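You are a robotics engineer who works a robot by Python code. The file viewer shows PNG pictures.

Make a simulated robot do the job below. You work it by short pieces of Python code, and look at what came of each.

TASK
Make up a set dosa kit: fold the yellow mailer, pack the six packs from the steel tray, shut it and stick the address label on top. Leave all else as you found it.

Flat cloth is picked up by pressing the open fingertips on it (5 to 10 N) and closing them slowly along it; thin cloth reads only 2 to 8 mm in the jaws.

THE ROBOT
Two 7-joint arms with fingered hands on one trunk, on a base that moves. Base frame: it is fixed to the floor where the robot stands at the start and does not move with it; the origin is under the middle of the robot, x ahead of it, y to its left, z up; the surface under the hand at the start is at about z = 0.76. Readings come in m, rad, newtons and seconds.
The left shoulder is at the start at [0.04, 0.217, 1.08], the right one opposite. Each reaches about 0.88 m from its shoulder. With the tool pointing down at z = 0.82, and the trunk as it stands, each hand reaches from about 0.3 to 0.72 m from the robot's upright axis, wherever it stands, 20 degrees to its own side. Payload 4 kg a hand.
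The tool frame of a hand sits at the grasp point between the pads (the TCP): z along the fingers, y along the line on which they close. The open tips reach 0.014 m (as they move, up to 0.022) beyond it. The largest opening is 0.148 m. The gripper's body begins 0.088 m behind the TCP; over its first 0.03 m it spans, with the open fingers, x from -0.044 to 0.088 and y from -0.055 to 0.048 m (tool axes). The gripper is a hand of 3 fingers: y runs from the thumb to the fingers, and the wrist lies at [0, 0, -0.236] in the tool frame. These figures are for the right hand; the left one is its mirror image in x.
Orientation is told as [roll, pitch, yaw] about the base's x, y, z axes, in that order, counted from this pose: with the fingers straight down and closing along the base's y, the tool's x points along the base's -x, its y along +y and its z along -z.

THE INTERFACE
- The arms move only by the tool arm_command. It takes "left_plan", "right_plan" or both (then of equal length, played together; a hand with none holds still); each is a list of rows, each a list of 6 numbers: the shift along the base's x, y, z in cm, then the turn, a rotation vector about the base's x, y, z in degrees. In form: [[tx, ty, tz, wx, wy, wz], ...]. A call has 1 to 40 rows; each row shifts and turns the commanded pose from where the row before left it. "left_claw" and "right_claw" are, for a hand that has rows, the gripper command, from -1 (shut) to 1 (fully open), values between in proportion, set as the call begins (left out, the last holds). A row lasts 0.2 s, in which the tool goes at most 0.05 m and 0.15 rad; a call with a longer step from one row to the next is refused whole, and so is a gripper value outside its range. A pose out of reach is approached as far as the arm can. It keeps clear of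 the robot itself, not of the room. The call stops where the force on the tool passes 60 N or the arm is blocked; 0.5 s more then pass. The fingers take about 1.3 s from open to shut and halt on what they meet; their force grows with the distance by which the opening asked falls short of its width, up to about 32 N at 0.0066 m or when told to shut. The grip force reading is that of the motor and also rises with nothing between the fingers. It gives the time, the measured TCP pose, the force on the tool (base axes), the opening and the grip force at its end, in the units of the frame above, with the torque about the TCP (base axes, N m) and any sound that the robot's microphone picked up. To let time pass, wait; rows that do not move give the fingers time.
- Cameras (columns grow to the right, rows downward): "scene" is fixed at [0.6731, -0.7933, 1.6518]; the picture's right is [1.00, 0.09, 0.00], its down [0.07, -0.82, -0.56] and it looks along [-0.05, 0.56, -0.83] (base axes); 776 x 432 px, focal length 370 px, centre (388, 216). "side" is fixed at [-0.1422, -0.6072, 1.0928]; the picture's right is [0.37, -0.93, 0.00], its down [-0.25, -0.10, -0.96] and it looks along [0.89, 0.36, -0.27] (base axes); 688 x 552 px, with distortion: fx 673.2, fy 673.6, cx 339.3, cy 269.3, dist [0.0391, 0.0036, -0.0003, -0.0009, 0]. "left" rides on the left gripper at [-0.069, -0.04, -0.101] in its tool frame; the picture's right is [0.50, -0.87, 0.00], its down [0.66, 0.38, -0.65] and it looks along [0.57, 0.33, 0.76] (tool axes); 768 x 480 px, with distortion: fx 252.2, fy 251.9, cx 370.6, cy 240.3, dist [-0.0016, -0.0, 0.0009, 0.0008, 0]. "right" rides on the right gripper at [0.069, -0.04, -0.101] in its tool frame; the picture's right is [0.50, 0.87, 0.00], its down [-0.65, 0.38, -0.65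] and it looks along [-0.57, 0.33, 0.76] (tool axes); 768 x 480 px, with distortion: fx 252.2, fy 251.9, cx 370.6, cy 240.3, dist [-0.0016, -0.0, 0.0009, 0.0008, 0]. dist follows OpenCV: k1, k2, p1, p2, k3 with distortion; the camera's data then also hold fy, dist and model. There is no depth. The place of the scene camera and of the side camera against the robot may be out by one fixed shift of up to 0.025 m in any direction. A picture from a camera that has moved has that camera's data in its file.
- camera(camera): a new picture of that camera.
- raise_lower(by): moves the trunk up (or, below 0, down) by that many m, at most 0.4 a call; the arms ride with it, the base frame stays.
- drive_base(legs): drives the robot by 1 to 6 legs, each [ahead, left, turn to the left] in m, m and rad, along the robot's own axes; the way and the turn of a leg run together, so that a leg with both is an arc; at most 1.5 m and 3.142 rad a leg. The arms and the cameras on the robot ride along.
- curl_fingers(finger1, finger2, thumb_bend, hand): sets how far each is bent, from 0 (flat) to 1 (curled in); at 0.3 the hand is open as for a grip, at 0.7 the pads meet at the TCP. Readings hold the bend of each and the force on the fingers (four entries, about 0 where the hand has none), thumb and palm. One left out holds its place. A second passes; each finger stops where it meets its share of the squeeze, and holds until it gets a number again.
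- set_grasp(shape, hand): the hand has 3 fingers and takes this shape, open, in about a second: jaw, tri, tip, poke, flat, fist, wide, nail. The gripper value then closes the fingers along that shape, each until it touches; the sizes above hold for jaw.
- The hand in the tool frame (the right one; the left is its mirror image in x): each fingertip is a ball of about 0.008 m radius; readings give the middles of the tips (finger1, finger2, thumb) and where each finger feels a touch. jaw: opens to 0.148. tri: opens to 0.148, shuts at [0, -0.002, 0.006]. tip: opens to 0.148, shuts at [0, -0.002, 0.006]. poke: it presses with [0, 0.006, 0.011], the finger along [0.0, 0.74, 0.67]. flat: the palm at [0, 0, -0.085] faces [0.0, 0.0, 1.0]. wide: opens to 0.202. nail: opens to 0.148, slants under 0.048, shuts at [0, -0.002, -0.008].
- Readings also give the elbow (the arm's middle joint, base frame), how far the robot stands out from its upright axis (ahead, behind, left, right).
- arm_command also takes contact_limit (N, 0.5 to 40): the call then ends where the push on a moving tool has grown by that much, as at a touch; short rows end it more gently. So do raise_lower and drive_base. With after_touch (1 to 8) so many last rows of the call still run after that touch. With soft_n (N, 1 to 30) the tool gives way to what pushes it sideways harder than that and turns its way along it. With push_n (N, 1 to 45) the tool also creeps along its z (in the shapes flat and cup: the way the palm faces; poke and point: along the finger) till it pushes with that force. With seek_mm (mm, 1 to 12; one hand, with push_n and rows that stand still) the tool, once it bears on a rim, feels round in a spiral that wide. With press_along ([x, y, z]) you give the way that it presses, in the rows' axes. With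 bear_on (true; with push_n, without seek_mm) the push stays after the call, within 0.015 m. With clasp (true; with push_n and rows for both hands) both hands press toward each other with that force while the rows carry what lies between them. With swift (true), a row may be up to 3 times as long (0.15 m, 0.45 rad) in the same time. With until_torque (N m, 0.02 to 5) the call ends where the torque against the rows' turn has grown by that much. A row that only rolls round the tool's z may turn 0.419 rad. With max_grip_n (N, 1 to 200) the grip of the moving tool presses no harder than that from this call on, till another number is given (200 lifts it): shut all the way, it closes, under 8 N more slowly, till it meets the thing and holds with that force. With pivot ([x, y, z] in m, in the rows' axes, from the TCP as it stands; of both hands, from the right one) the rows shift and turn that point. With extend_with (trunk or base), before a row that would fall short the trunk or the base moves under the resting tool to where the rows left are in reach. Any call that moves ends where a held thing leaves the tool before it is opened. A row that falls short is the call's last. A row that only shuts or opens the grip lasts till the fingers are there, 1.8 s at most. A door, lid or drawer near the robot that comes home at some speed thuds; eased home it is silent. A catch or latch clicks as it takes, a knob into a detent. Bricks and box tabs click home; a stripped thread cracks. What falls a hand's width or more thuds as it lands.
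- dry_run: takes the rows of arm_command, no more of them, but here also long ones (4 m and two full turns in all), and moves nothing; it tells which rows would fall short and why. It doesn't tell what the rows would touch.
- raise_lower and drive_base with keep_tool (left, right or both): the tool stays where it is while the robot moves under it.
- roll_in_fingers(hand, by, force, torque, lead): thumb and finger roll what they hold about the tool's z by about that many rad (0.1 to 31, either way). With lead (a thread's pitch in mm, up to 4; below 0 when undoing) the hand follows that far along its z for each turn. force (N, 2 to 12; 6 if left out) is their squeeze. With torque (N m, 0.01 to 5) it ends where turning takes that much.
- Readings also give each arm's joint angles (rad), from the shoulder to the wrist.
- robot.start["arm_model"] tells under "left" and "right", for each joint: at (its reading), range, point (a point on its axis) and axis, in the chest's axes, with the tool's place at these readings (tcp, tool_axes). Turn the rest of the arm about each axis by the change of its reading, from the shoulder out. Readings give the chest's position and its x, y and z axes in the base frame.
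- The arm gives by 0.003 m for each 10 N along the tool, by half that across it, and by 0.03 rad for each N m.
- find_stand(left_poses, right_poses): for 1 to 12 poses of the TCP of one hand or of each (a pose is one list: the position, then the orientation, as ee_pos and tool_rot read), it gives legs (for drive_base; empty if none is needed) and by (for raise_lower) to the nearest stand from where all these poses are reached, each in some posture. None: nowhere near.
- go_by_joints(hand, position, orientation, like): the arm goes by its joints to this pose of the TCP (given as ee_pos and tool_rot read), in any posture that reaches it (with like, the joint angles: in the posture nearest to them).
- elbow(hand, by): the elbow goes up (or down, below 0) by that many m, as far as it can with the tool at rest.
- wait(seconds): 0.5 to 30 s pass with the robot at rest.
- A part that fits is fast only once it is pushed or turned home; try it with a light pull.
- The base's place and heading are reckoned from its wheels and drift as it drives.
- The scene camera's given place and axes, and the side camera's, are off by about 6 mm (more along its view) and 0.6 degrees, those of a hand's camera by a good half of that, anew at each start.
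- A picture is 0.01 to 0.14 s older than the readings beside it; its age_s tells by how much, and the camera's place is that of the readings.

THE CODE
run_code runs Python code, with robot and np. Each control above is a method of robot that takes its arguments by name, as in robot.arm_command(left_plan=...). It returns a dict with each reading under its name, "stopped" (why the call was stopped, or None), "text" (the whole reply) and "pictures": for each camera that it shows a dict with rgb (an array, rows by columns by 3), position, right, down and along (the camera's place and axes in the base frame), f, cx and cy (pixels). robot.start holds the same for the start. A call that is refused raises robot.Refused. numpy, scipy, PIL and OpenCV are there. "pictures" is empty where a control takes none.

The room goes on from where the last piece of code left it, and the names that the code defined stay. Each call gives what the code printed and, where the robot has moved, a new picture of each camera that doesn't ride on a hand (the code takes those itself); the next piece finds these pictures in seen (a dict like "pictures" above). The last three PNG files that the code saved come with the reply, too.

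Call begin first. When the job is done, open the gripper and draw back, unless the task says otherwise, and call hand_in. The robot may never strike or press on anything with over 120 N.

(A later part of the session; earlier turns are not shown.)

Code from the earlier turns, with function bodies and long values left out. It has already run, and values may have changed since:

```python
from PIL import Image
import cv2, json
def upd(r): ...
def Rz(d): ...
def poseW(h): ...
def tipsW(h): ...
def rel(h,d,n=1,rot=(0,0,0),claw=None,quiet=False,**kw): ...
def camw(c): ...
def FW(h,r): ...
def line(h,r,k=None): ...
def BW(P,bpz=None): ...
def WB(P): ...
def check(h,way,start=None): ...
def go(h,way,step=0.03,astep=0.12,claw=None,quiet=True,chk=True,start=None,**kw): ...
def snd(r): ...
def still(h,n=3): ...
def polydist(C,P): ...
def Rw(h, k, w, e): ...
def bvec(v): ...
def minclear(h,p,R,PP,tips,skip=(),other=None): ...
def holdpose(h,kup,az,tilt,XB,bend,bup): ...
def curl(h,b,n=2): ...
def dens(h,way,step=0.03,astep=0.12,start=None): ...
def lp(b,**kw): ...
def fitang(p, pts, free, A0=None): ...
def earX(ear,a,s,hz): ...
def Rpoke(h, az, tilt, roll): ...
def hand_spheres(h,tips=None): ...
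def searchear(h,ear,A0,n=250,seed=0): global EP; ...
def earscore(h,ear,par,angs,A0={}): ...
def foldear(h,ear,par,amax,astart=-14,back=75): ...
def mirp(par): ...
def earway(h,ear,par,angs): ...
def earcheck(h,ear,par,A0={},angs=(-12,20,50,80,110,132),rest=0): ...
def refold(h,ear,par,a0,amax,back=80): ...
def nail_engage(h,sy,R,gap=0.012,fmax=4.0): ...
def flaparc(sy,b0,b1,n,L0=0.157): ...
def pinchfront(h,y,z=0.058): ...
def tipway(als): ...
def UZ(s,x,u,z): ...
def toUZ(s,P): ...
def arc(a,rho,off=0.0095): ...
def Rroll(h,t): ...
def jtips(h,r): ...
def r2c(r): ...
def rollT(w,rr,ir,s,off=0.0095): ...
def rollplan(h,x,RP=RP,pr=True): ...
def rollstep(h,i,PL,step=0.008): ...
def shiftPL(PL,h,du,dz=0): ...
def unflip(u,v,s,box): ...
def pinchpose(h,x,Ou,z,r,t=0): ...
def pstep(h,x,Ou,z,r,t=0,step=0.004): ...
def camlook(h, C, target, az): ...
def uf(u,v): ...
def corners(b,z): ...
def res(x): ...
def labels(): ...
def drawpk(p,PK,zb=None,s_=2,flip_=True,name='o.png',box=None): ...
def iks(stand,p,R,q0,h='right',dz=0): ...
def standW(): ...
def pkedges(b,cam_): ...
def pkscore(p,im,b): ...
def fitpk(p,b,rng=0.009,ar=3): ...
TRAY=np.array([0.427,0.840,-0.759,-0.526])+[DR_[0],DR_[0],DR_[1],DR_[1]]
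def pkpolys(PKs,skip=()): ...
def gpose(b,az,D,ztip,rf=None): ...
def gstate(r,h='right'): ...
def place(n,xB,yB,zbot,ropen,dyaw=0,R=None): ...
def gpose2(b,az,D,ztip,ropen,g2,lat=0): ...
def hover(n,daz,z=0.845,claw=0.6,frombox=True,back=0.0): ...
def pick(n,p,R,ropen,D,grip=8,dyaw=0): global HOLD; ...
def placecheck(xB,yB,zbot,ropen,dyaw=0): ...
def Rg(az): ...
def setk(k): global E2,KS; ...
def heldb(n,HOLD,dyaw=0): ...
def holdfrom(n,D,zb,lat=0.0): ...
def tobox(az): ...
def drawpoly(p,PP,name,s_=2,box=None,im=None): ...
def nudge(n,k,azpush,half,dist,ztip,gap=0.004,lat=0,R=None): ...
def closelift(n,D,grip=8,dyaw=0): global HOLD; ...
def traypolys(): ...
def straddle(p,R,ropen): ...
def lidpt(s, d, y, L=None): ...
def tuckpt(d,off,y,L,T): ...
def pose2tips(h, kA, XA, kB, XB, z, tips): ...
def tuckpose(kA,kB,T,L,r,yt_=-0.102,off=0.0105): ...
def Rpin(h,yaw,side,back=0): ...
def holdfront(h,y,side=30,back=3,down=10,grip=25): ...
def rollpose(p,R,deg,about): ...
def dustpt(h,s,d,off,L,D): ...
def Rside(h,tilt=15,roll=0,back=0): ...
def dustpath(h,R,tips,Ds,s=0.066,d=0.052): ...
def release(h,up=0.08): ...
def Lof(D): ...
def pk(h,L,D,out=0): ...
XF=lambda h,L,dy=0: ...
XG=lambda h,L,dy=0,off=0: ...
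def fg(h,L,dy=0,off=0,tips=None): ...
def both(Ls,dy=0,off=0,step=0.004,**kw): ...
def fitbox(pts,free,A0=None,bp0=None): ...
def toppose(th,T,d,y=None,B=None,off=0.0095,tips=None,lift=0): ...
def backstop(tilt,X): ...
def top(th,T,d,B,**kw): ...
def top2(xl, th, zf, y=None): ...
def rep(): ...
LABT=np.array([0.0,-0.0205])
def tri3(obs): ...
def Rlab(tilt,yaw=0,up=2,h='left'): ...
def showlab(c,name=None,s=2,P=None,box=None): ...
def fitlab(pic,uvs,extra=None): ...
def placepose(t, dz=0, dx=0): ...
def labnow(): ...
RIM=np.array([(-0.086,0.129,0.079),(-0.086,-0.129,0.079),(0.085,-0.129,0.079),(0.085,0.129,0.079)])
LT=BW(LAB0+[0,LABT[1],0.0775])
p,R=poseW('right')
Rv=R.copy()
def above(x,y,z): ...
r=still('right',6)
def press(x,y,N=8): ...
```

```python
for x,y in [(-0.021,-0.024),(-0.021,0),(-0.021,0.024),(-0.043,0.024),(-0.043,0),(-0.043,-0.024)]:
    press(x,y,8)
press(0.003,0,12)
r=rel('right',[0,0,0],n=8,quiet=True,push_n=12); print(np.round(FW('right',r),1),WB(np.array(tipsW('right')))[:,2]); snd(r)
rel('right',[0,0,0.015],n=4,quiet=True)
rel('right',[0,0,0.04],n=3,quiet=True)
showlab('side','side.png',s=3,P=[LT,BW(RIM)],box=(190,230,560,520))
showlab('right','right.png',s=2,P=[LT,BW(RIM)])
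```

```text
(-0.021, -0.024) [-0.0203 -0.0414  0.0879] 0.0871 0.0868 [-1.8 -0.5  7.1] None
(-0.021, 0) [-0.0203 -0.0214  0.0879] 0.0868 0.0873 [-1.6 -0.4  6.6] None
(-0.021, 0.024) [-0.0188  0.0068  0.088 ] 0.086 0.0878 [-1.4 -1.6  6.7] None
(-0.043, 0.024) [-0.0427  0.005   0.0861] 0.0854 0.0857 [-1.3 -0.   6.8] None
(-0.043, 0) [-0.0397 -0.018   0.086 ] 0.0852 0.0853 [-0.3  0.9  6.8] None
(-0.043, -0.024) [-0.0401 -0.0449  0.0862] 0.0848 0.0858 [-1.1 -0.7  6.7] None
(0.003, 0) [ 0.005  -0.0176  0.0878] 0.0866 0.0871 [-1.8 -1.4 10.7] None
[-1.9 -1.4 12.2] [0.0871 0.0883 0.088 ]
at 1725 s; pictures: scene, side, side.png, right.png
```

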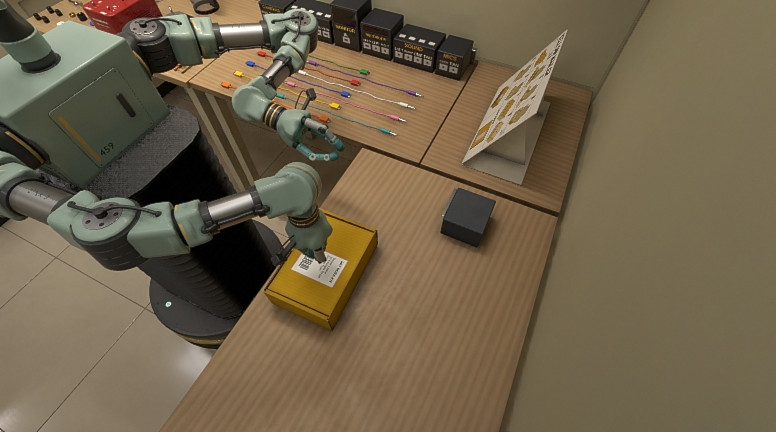

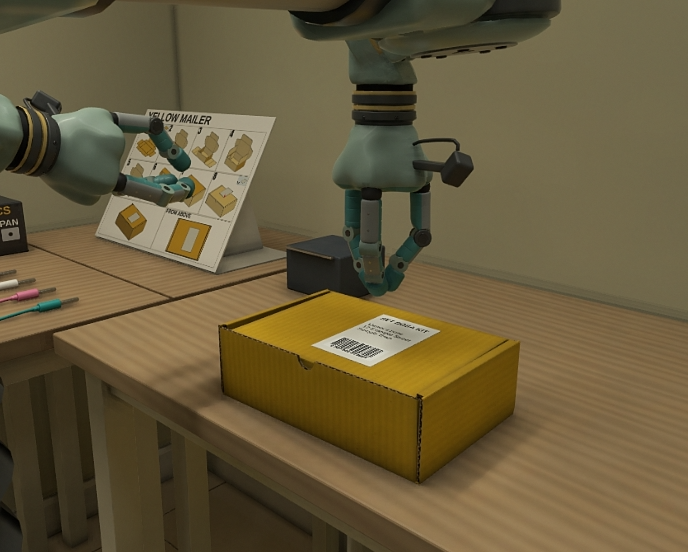

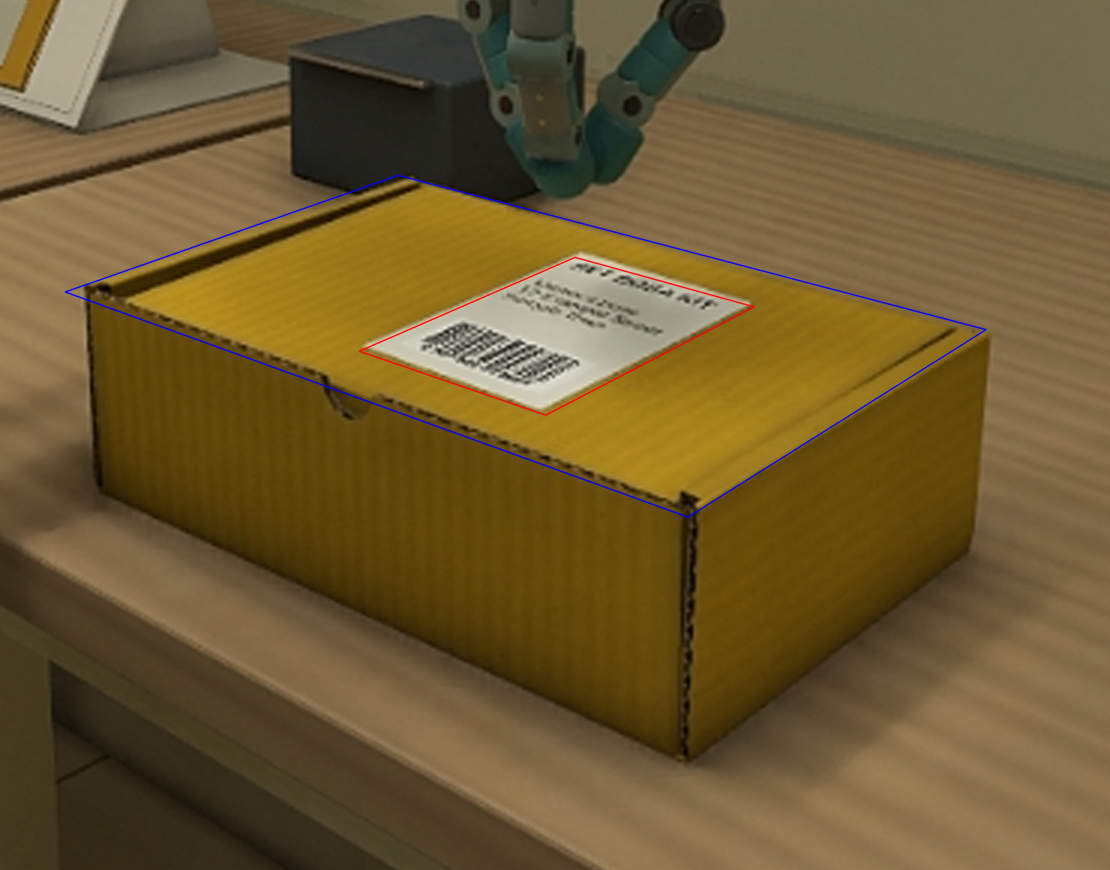

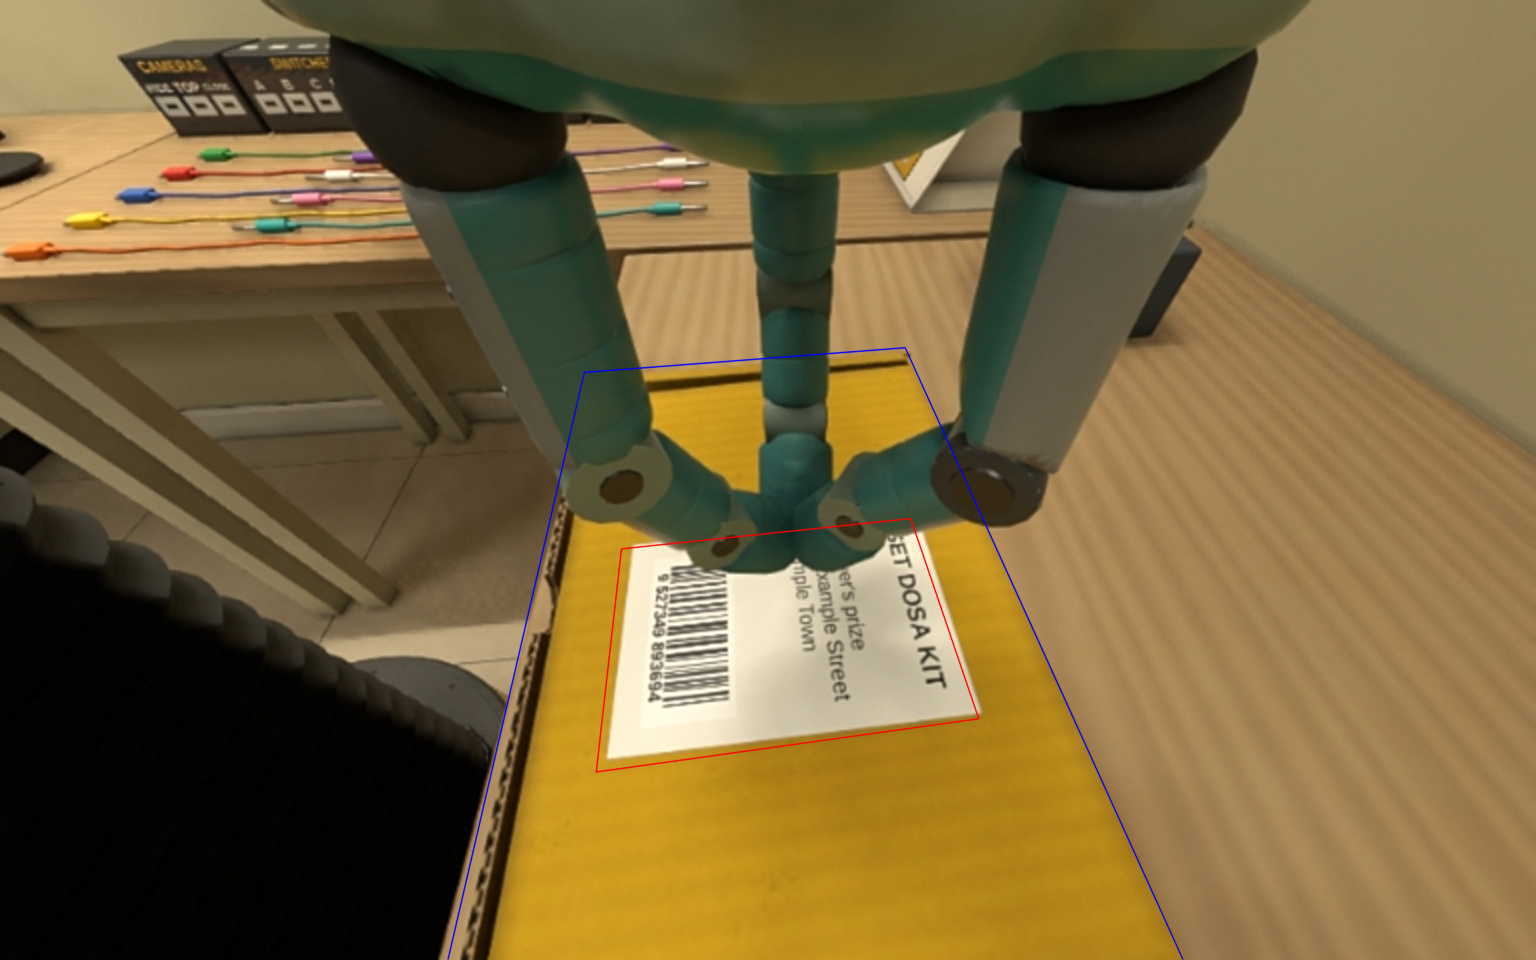

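```python
pa=camw('side')
r=go('right',[(above(0.035,0.008,0.088),Rv)],step=0.015,chk=False)
still('right',2)
r=rel('right',[0,0,-0.014],n=10,quiet=True,contact_limit=1.2); print(r['stopped'],np.round(FW('right',r),1))
r=rel('right',[0,0,0],n=6,quiet=True,push_n=1.5); print(np.round(FW('right',r),1),WB(np.array(tipsW('right'))).mean(0))
for i in range(3):
    r=rel('right',bvec([0,-0.003,0]),n=3,quiet=True,push_n=1.5); print(np.round(FW('right',r),1),WB(np.array(tipsW('right'))).mean(0)); snd(r)
rel('right',[0,0,0.012],n=3,quiet=True)
rel('right',[0,0,0.05],n=3,quiet=True)
pb=showlab('side','side.png',s=3,P=[LT,BW(RIM)],box=(190,230,560,520))
d=np.abs(pa['rgb'].astype(int)-pb['rgb'].astype(int)).sum(2)
Image.fromarray(cv2.resize(np.clip(d[270:500,200:540]*2,0,255).astype(np.uint8),None,fx=3,fy=3)).save('diff.png')
```

```text
stopped in row 9 (right hand): the force on the tool changed by as much as was asked; the commanded pose now lies on the row's line, as far along as the tool got [ 0.   0.8 -0.7]
[0.2 0.5 1.1] [ 0.0367 -0.0129  0.0888]
[-0.1  0.2  1.9] [ 0.0387 -0.017   0.0878]
[-0.5  0.3  1.7] [ 0.0386 -0.0174  0.0894]
[-0.5 -0.2  1.3] [ 0.0378 -0.0214  0.0898]
at 1736 s; pictures: scene, side, side.png, diff.png
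```

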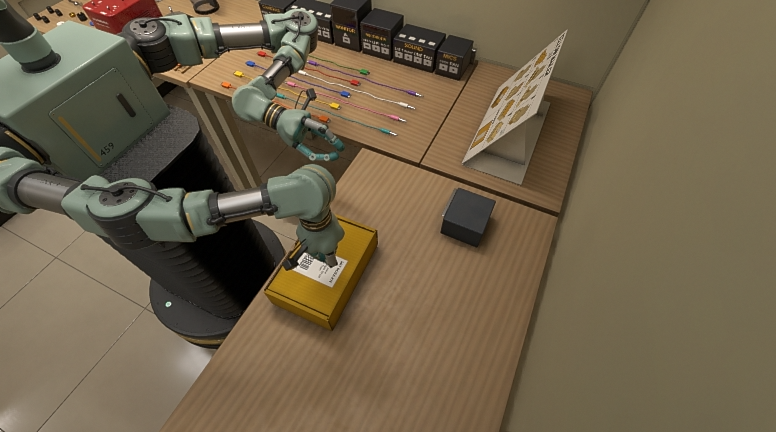

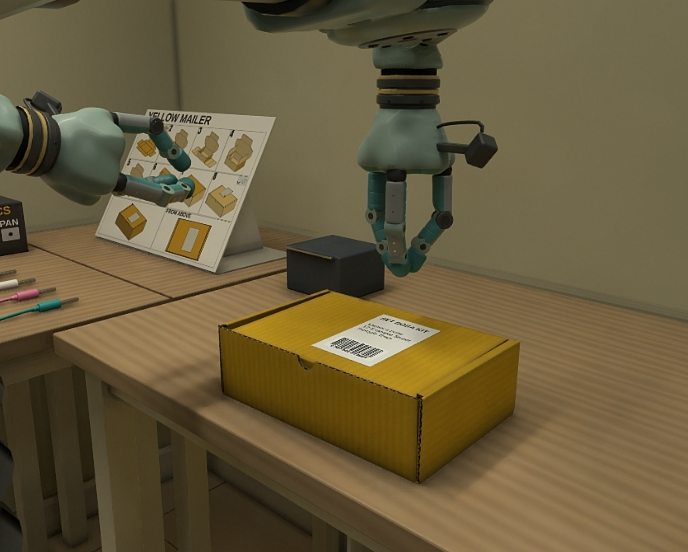

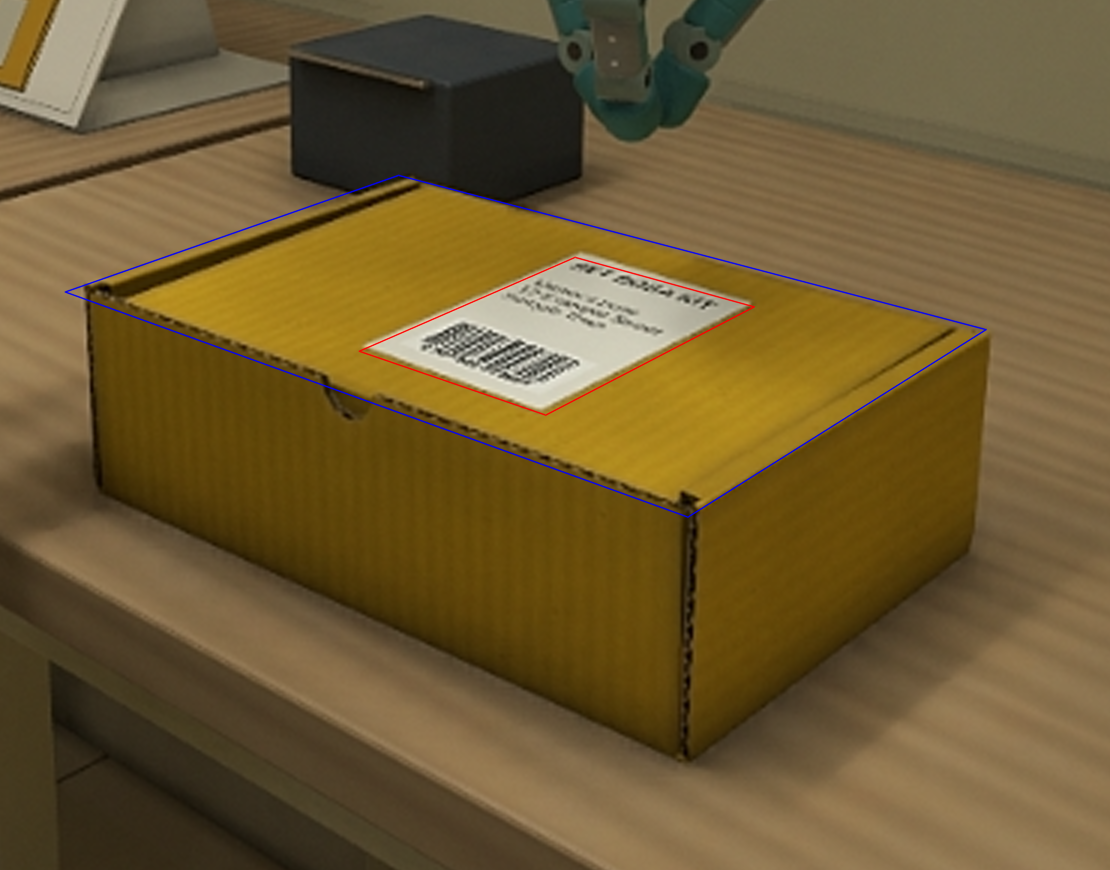

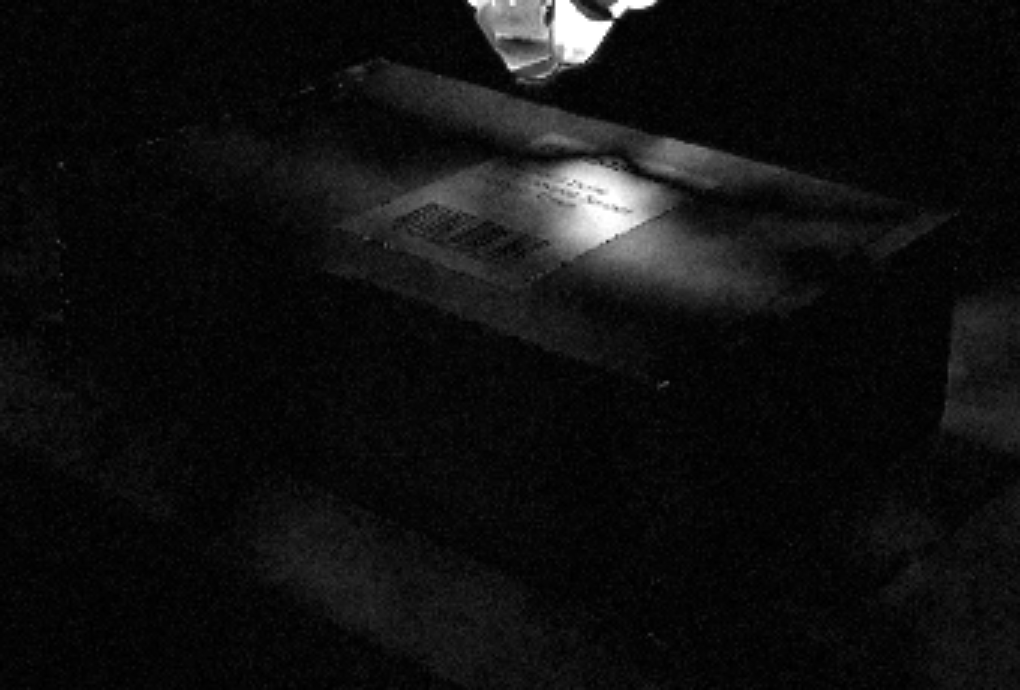

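```python
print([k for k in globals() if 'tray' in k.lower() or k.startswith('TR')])
r=rel('right',[0,-0.04,0.06],n=5,claw=1.0,quiet=True,max_grip_n=200); r=still('right',4)
pc,Rc=camlook('right',np.array([0.465,-0.10,1.10]),[0.47,-0.005,0.84],90)
print(pc,Rc, check('right',[(pc,Rc)]))
st=robot.start['pictures'] if 'pictures' in robot.start else None
print(st.keys() if st else None)
if st:
    Image.fromarray(np.vstack([st['scene']['rgb'],robot.camera(camera='scene')['pictures']['scene']['rgb']])).resize((1164,1296)).save('cmp.png')
showlab('right','right.png',s=2,P=[LT,BW(RIM)])
```

```text
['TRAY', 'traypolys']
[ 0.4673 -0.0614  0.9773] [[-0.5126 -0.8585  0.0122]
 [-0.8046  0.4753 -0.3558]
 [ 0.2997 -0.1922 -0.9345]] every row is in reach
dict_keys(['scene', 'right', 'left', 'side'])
at 1739 s; pictures: scene, side, cmp.png, right.png
```

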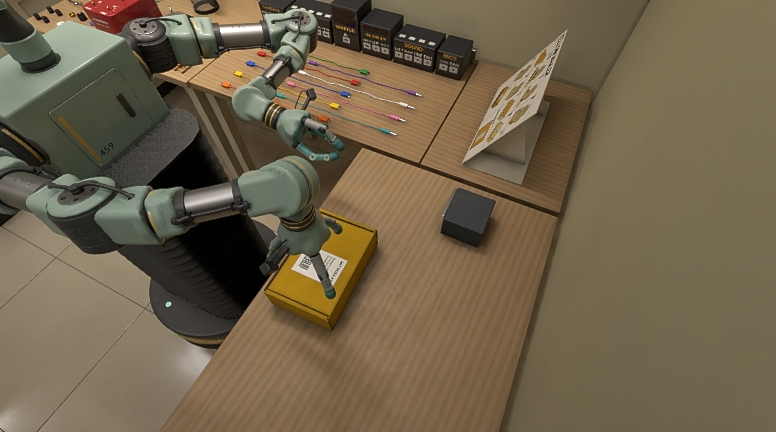

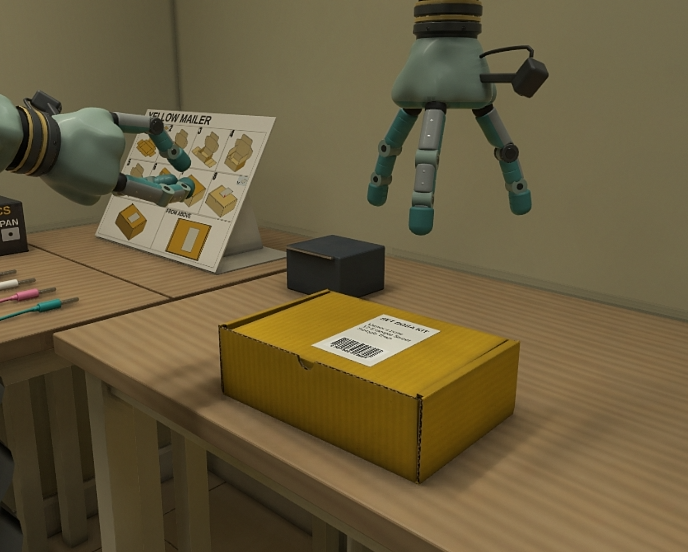

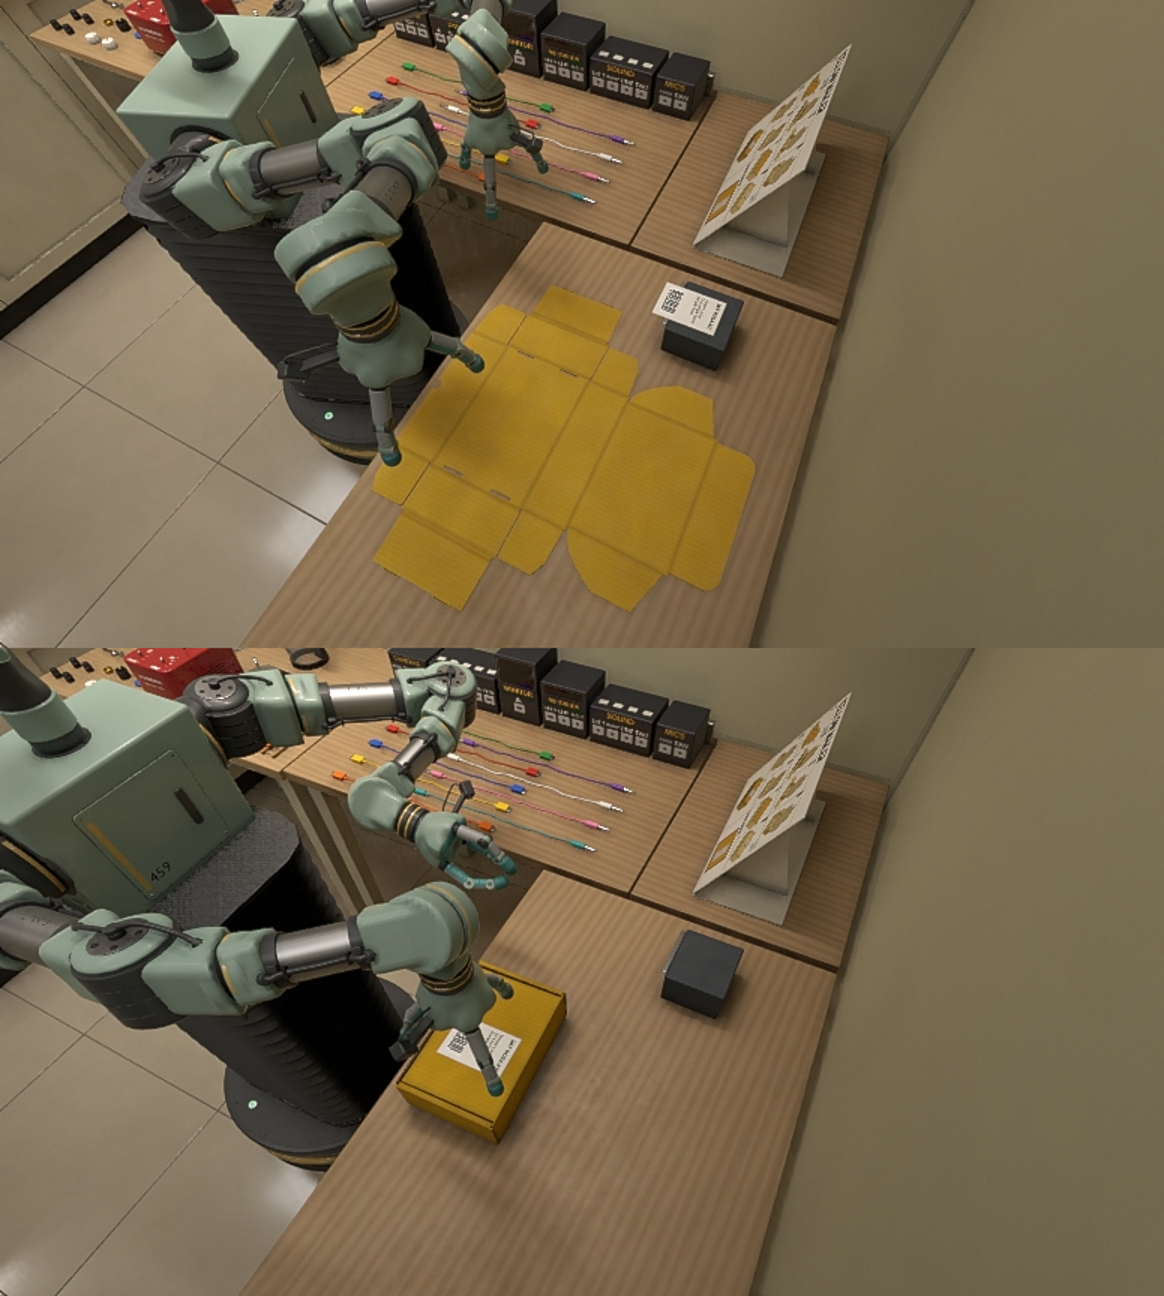

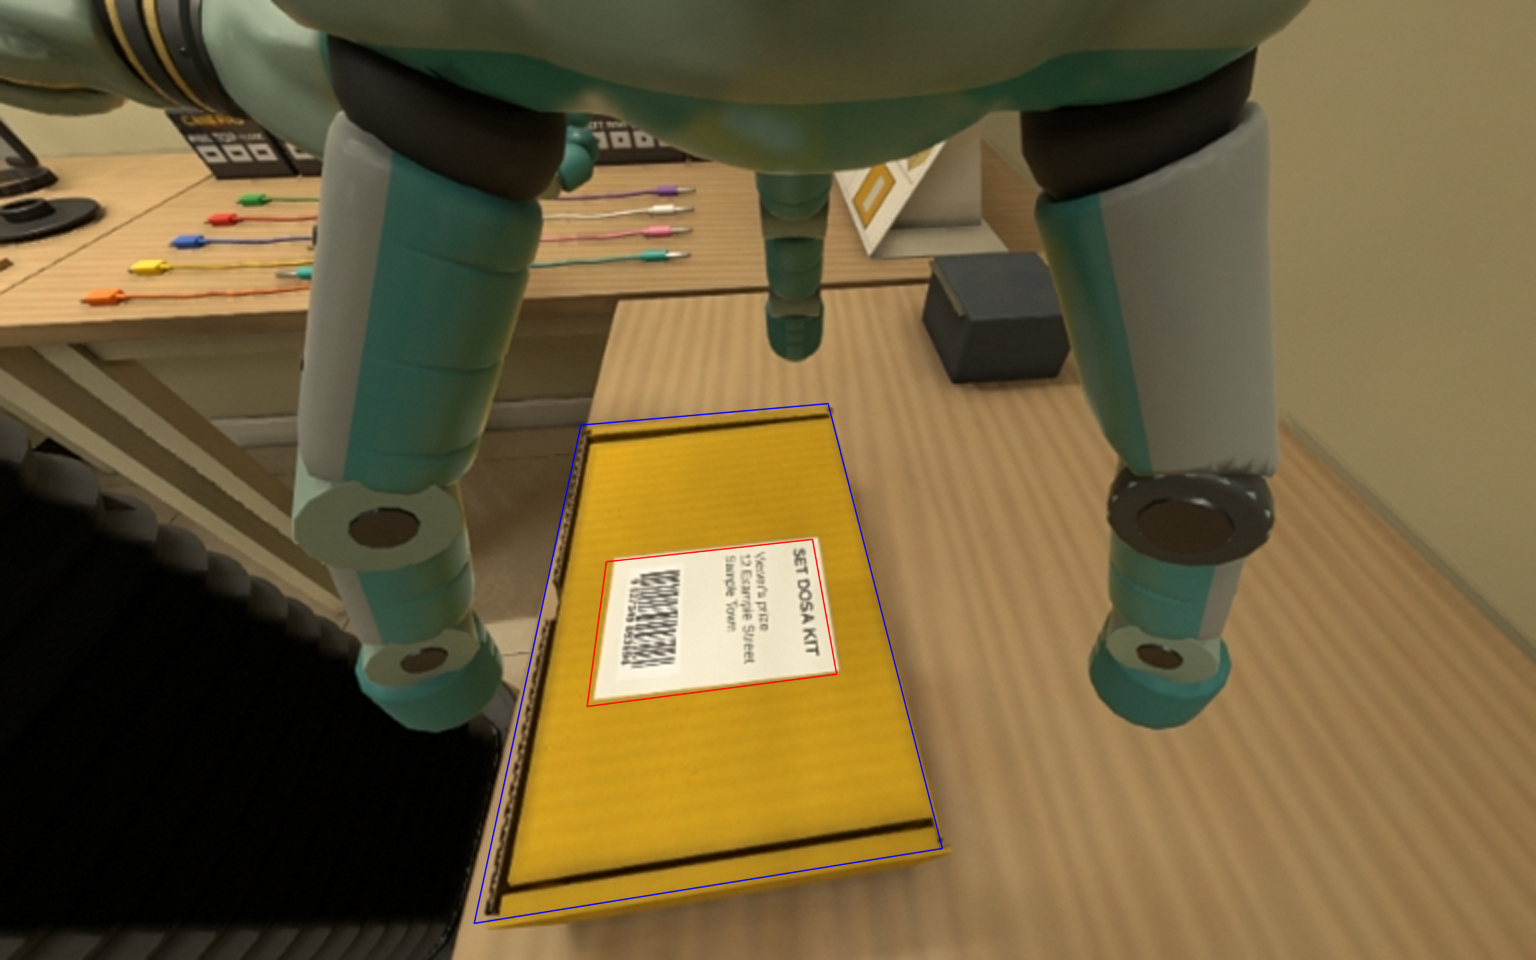

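```python
print(TRAY)
p,R=poseW('right')
R2=Rz(-75)@R
way=[(np.array([0.42,-0.22,1.02]),R),(np.array([0.36,-0.36,1.04]),R)]
print(check('right',way))
r=go('right',way,step=0.03); print(line('right',r))
p,R=poseW('left')
way=[(p+[-0.03,0.02,0.04],R)]
print(check('left',way))
r=go('left',way,step=0.01,claw=1.0,max_grip_n=200); r=still('left',5); print(line('left',r))
p,R=poseW('right')
for a in (-120,-150,120,150,180):
    print(a,check('right',[(p,Rz(a/2)@R),(p,Rz(a)@R)]))
showlab('right','right.png',s=2,P=[LT,BW(RIM)])
```

```text
[ 0.4241  0.8371 -0.7698 -0.5308]
every row is in reach
tip [[0.2867, -0.3958, 1.0359], [0.3693, -0.2801, 1.0352], [0.4285, -0.4093, 1.0359]] F [ 0.5 -0.4 -0.1] ff [0.1, 0.0, 0.0, 0.1] touch None  []
None
left hand would fall short: row 1, 2 (row 1: joint 4 at its end (1 is at the shoulder); short by 0.014 m and 0.0 rad; the last pose is in reach with the trunk moved by 0.1 m; with extend_with the robot looks for a place from which the rows are in reach)
Traceback (most recent call last):
  File "code215", line 11, in <module>
    r=go('left',way,step=0.01,claw=1.0,max_grip_n=200); r=still('left',5); print(line('left',r))
  File "code26", line 31, in go
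    if 'every row' not in t: raise Exception(t)
                             ^^^^^^^^^^^^^^^^^^
Exception: left hand would fall short: row 1, 2 (row 1: joint 4 at its end (1 is at the shoulder); short by 0.014 m and 0.0 rad; the last pose is in reach with the trunk moved by 0.1 m; with extend_with the robot looks for a place from which the rows are in reach)
at 1743 s; pictures: scene, side
```

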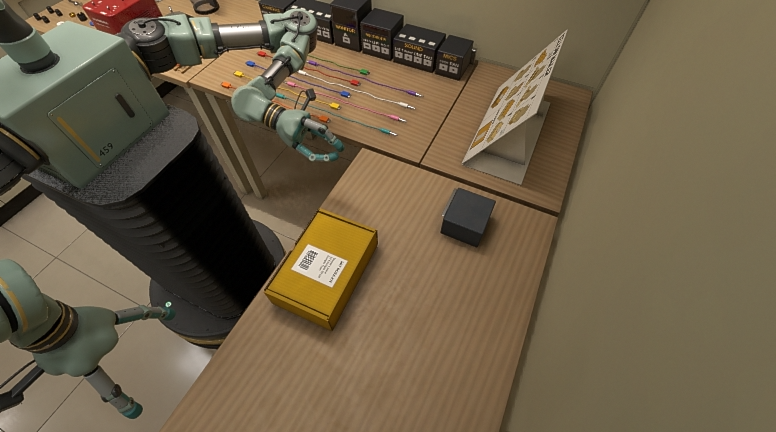

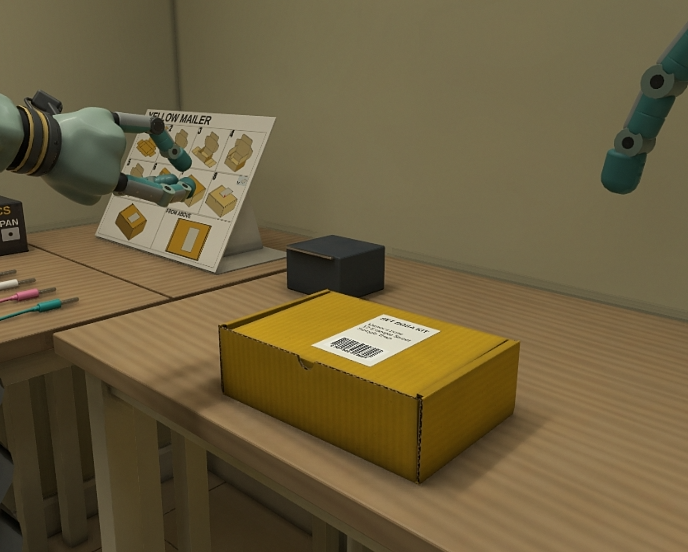

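```python
r=rel('left',[0,0,0],n=8,claw=1.0,quiet=True,max_grip_n=200); print(line('left',r))
p,R=poseW('right')
for a in (-90,-120,-150,120,150):
    print(a,check('right',[(p,Rz(a/2)@R),(p,Rz(a)@R)]))
TQ=np.array([[TRAY[0],TRAY[2],0.78],[TRAY[1],TRAY[2],0.78],[TRAY[1],TRAY[3],0.78],[TRAY[0],TRAY[3],0.78]])
showlab('left','left.png',s=2,P=[TQ,BW(RIM)])
showlab('right','right.png',s=2,P=[LT,BW(RIM)])
```

```text
tip [[0.3922, 0.2875, 0.9472], [0.3986, 0.146, 0.9442], [0.4305, 0.2174, 1.0635]] F [-0.1  0.2  0.1] ff [0.0, 0.0, 0.1, 0.0] touch None  []
None
-90 every row is in reach
-120 every row is in reach
-150 every row is in reach
120 every row is in reach
150 every row is in reach
at 1746 s; pictures: scene, side, left.png, right.png
```

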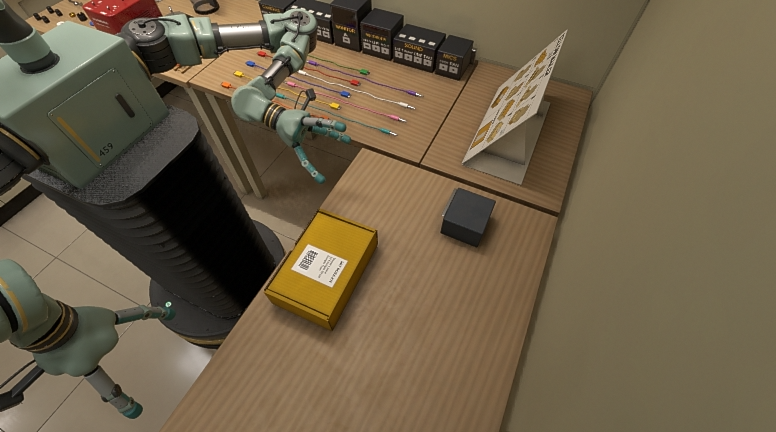

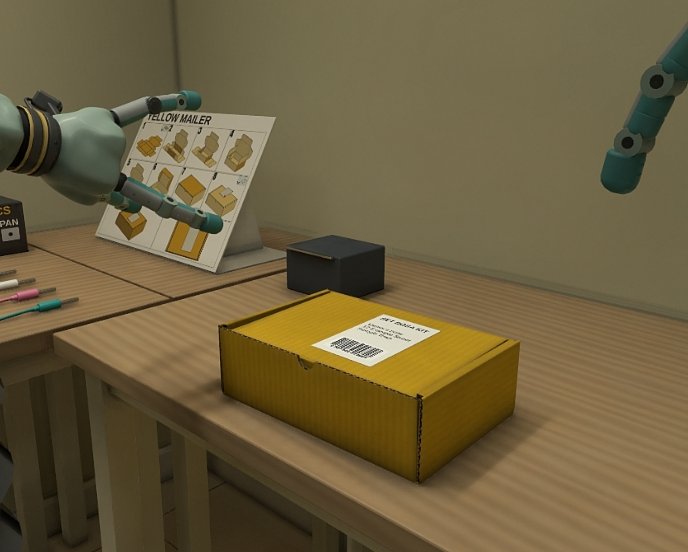

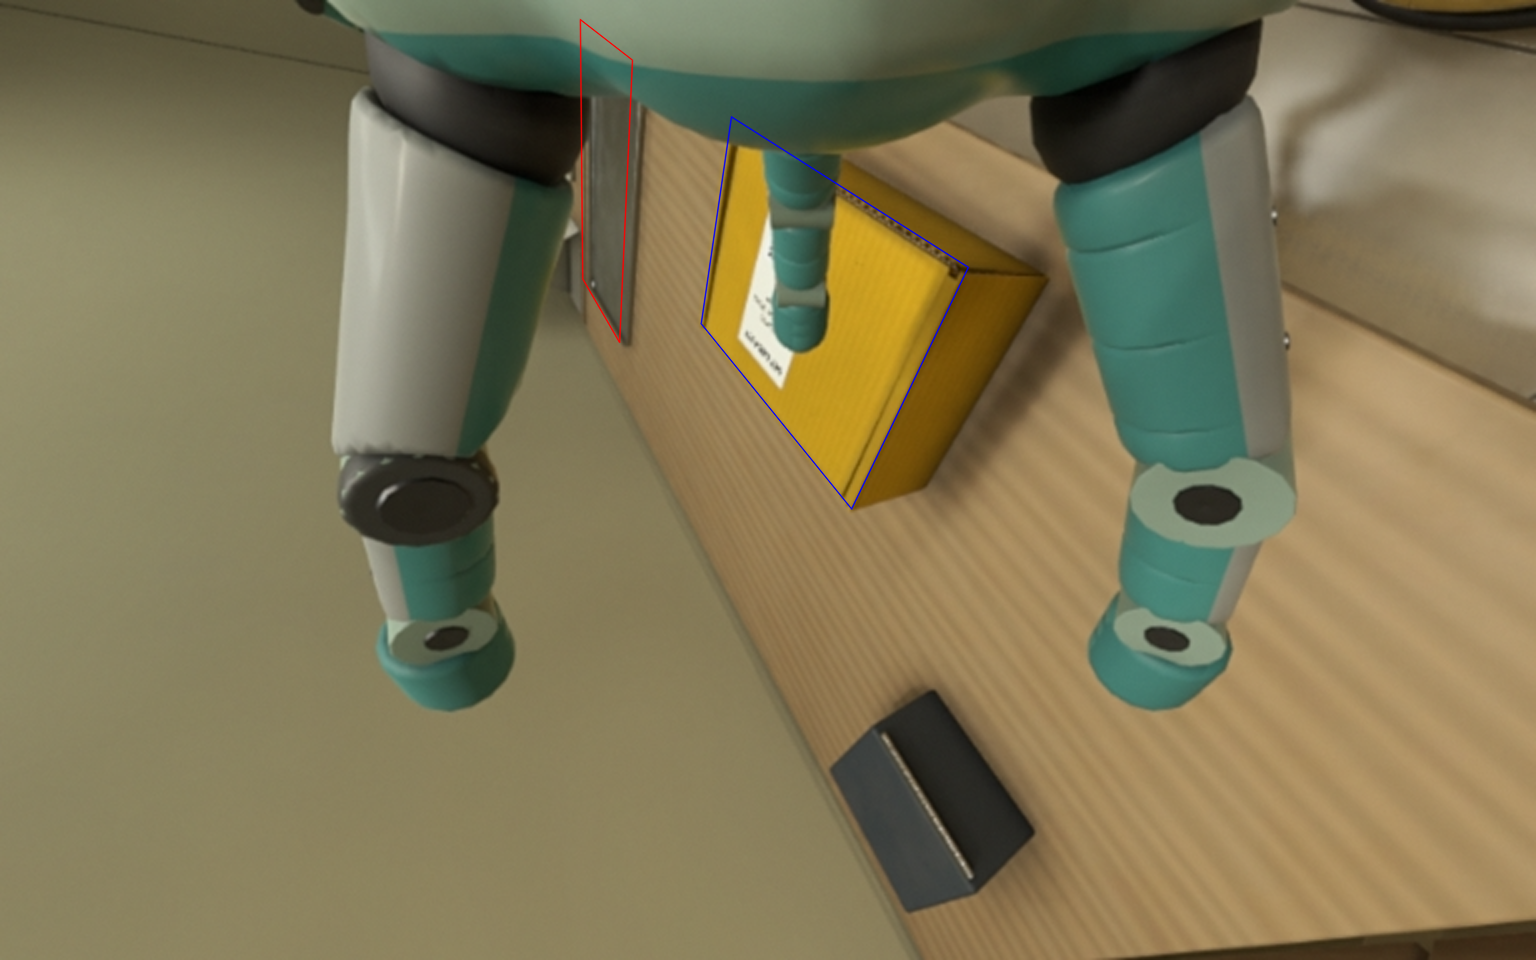

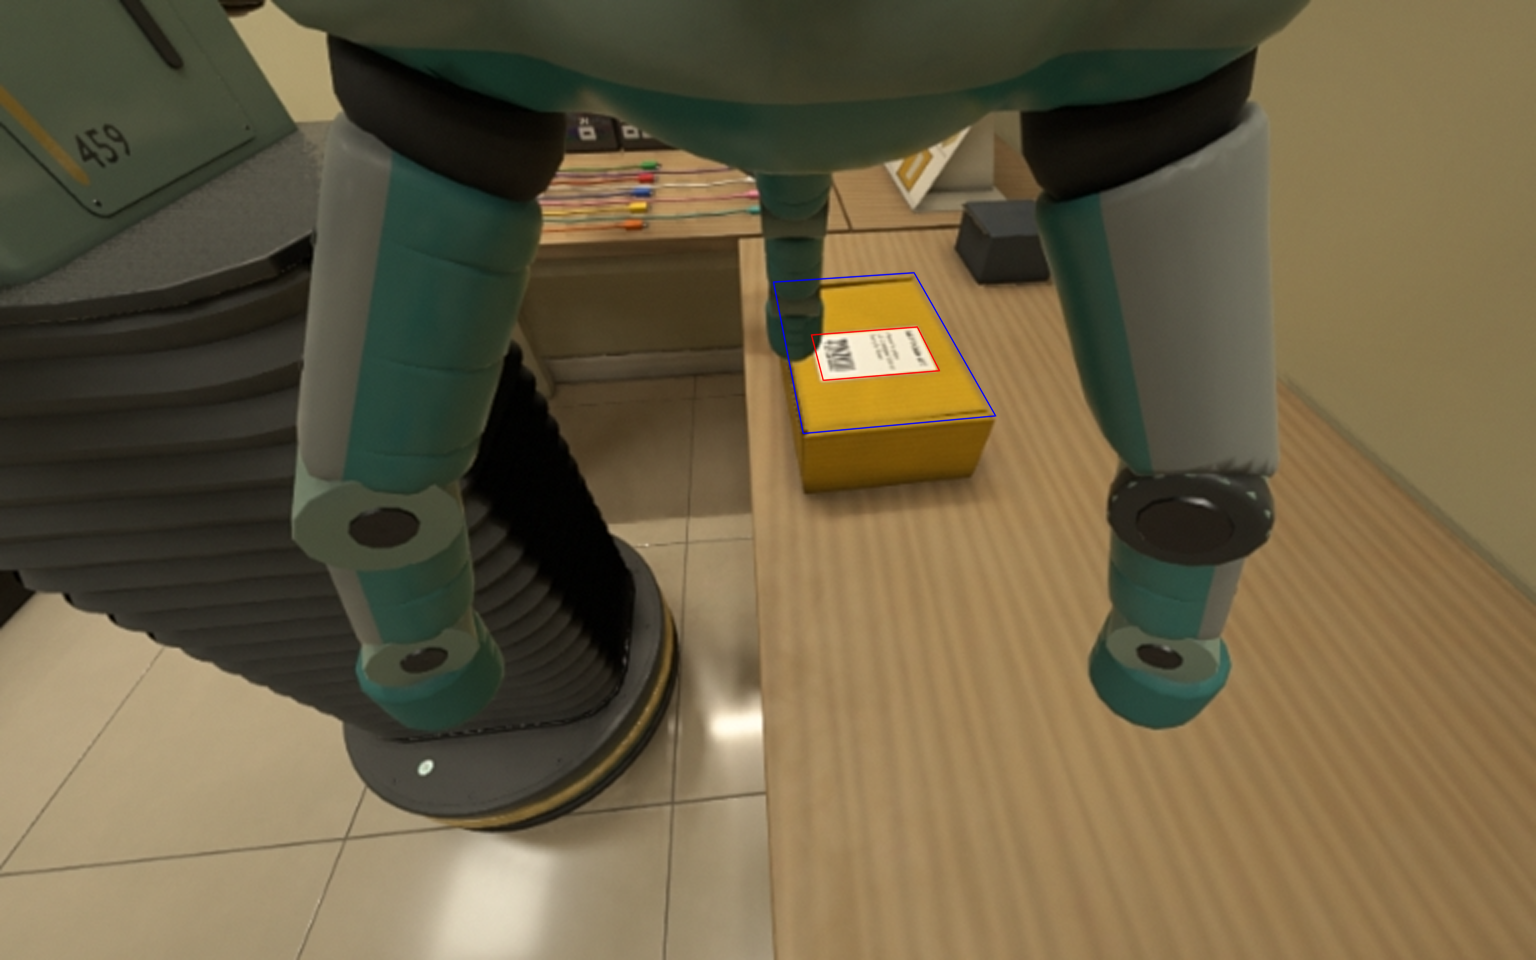

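```python
pa=camw('side')
p,R=poseW('right')
r=go('right',[(p,Rz(-70)@R),(p,Rz(-140)@R)],astep=0.14); print(line('right',r))
r=upd(robot.wait(seconds=20)); snd(r)
showlab('right','right.png',s=2,P=[TQ])
pb=showlab('side','side.png',s=3,P=[],box=(190,230,560,520))
d=np.abs(pa['rgb'].astype(int)-pb['rgb'].astype(int)).sum(2)
print(d[290:485,215:525].max(), (d[290:485,215:525]>40).sum())
```

```text
tip [[0.3967, -0.2861, 1.0349], [0.4081, -0.4279, 1.0338], [0.2795, -0.3673, 1.0359]] F [ 0.4 -0.6  0. ] ff [0.1, 0.1, 0.1, 0.0] touch None  []
None
35 0
at 1770 s; pictures: scene, side, right.png, side.png
```

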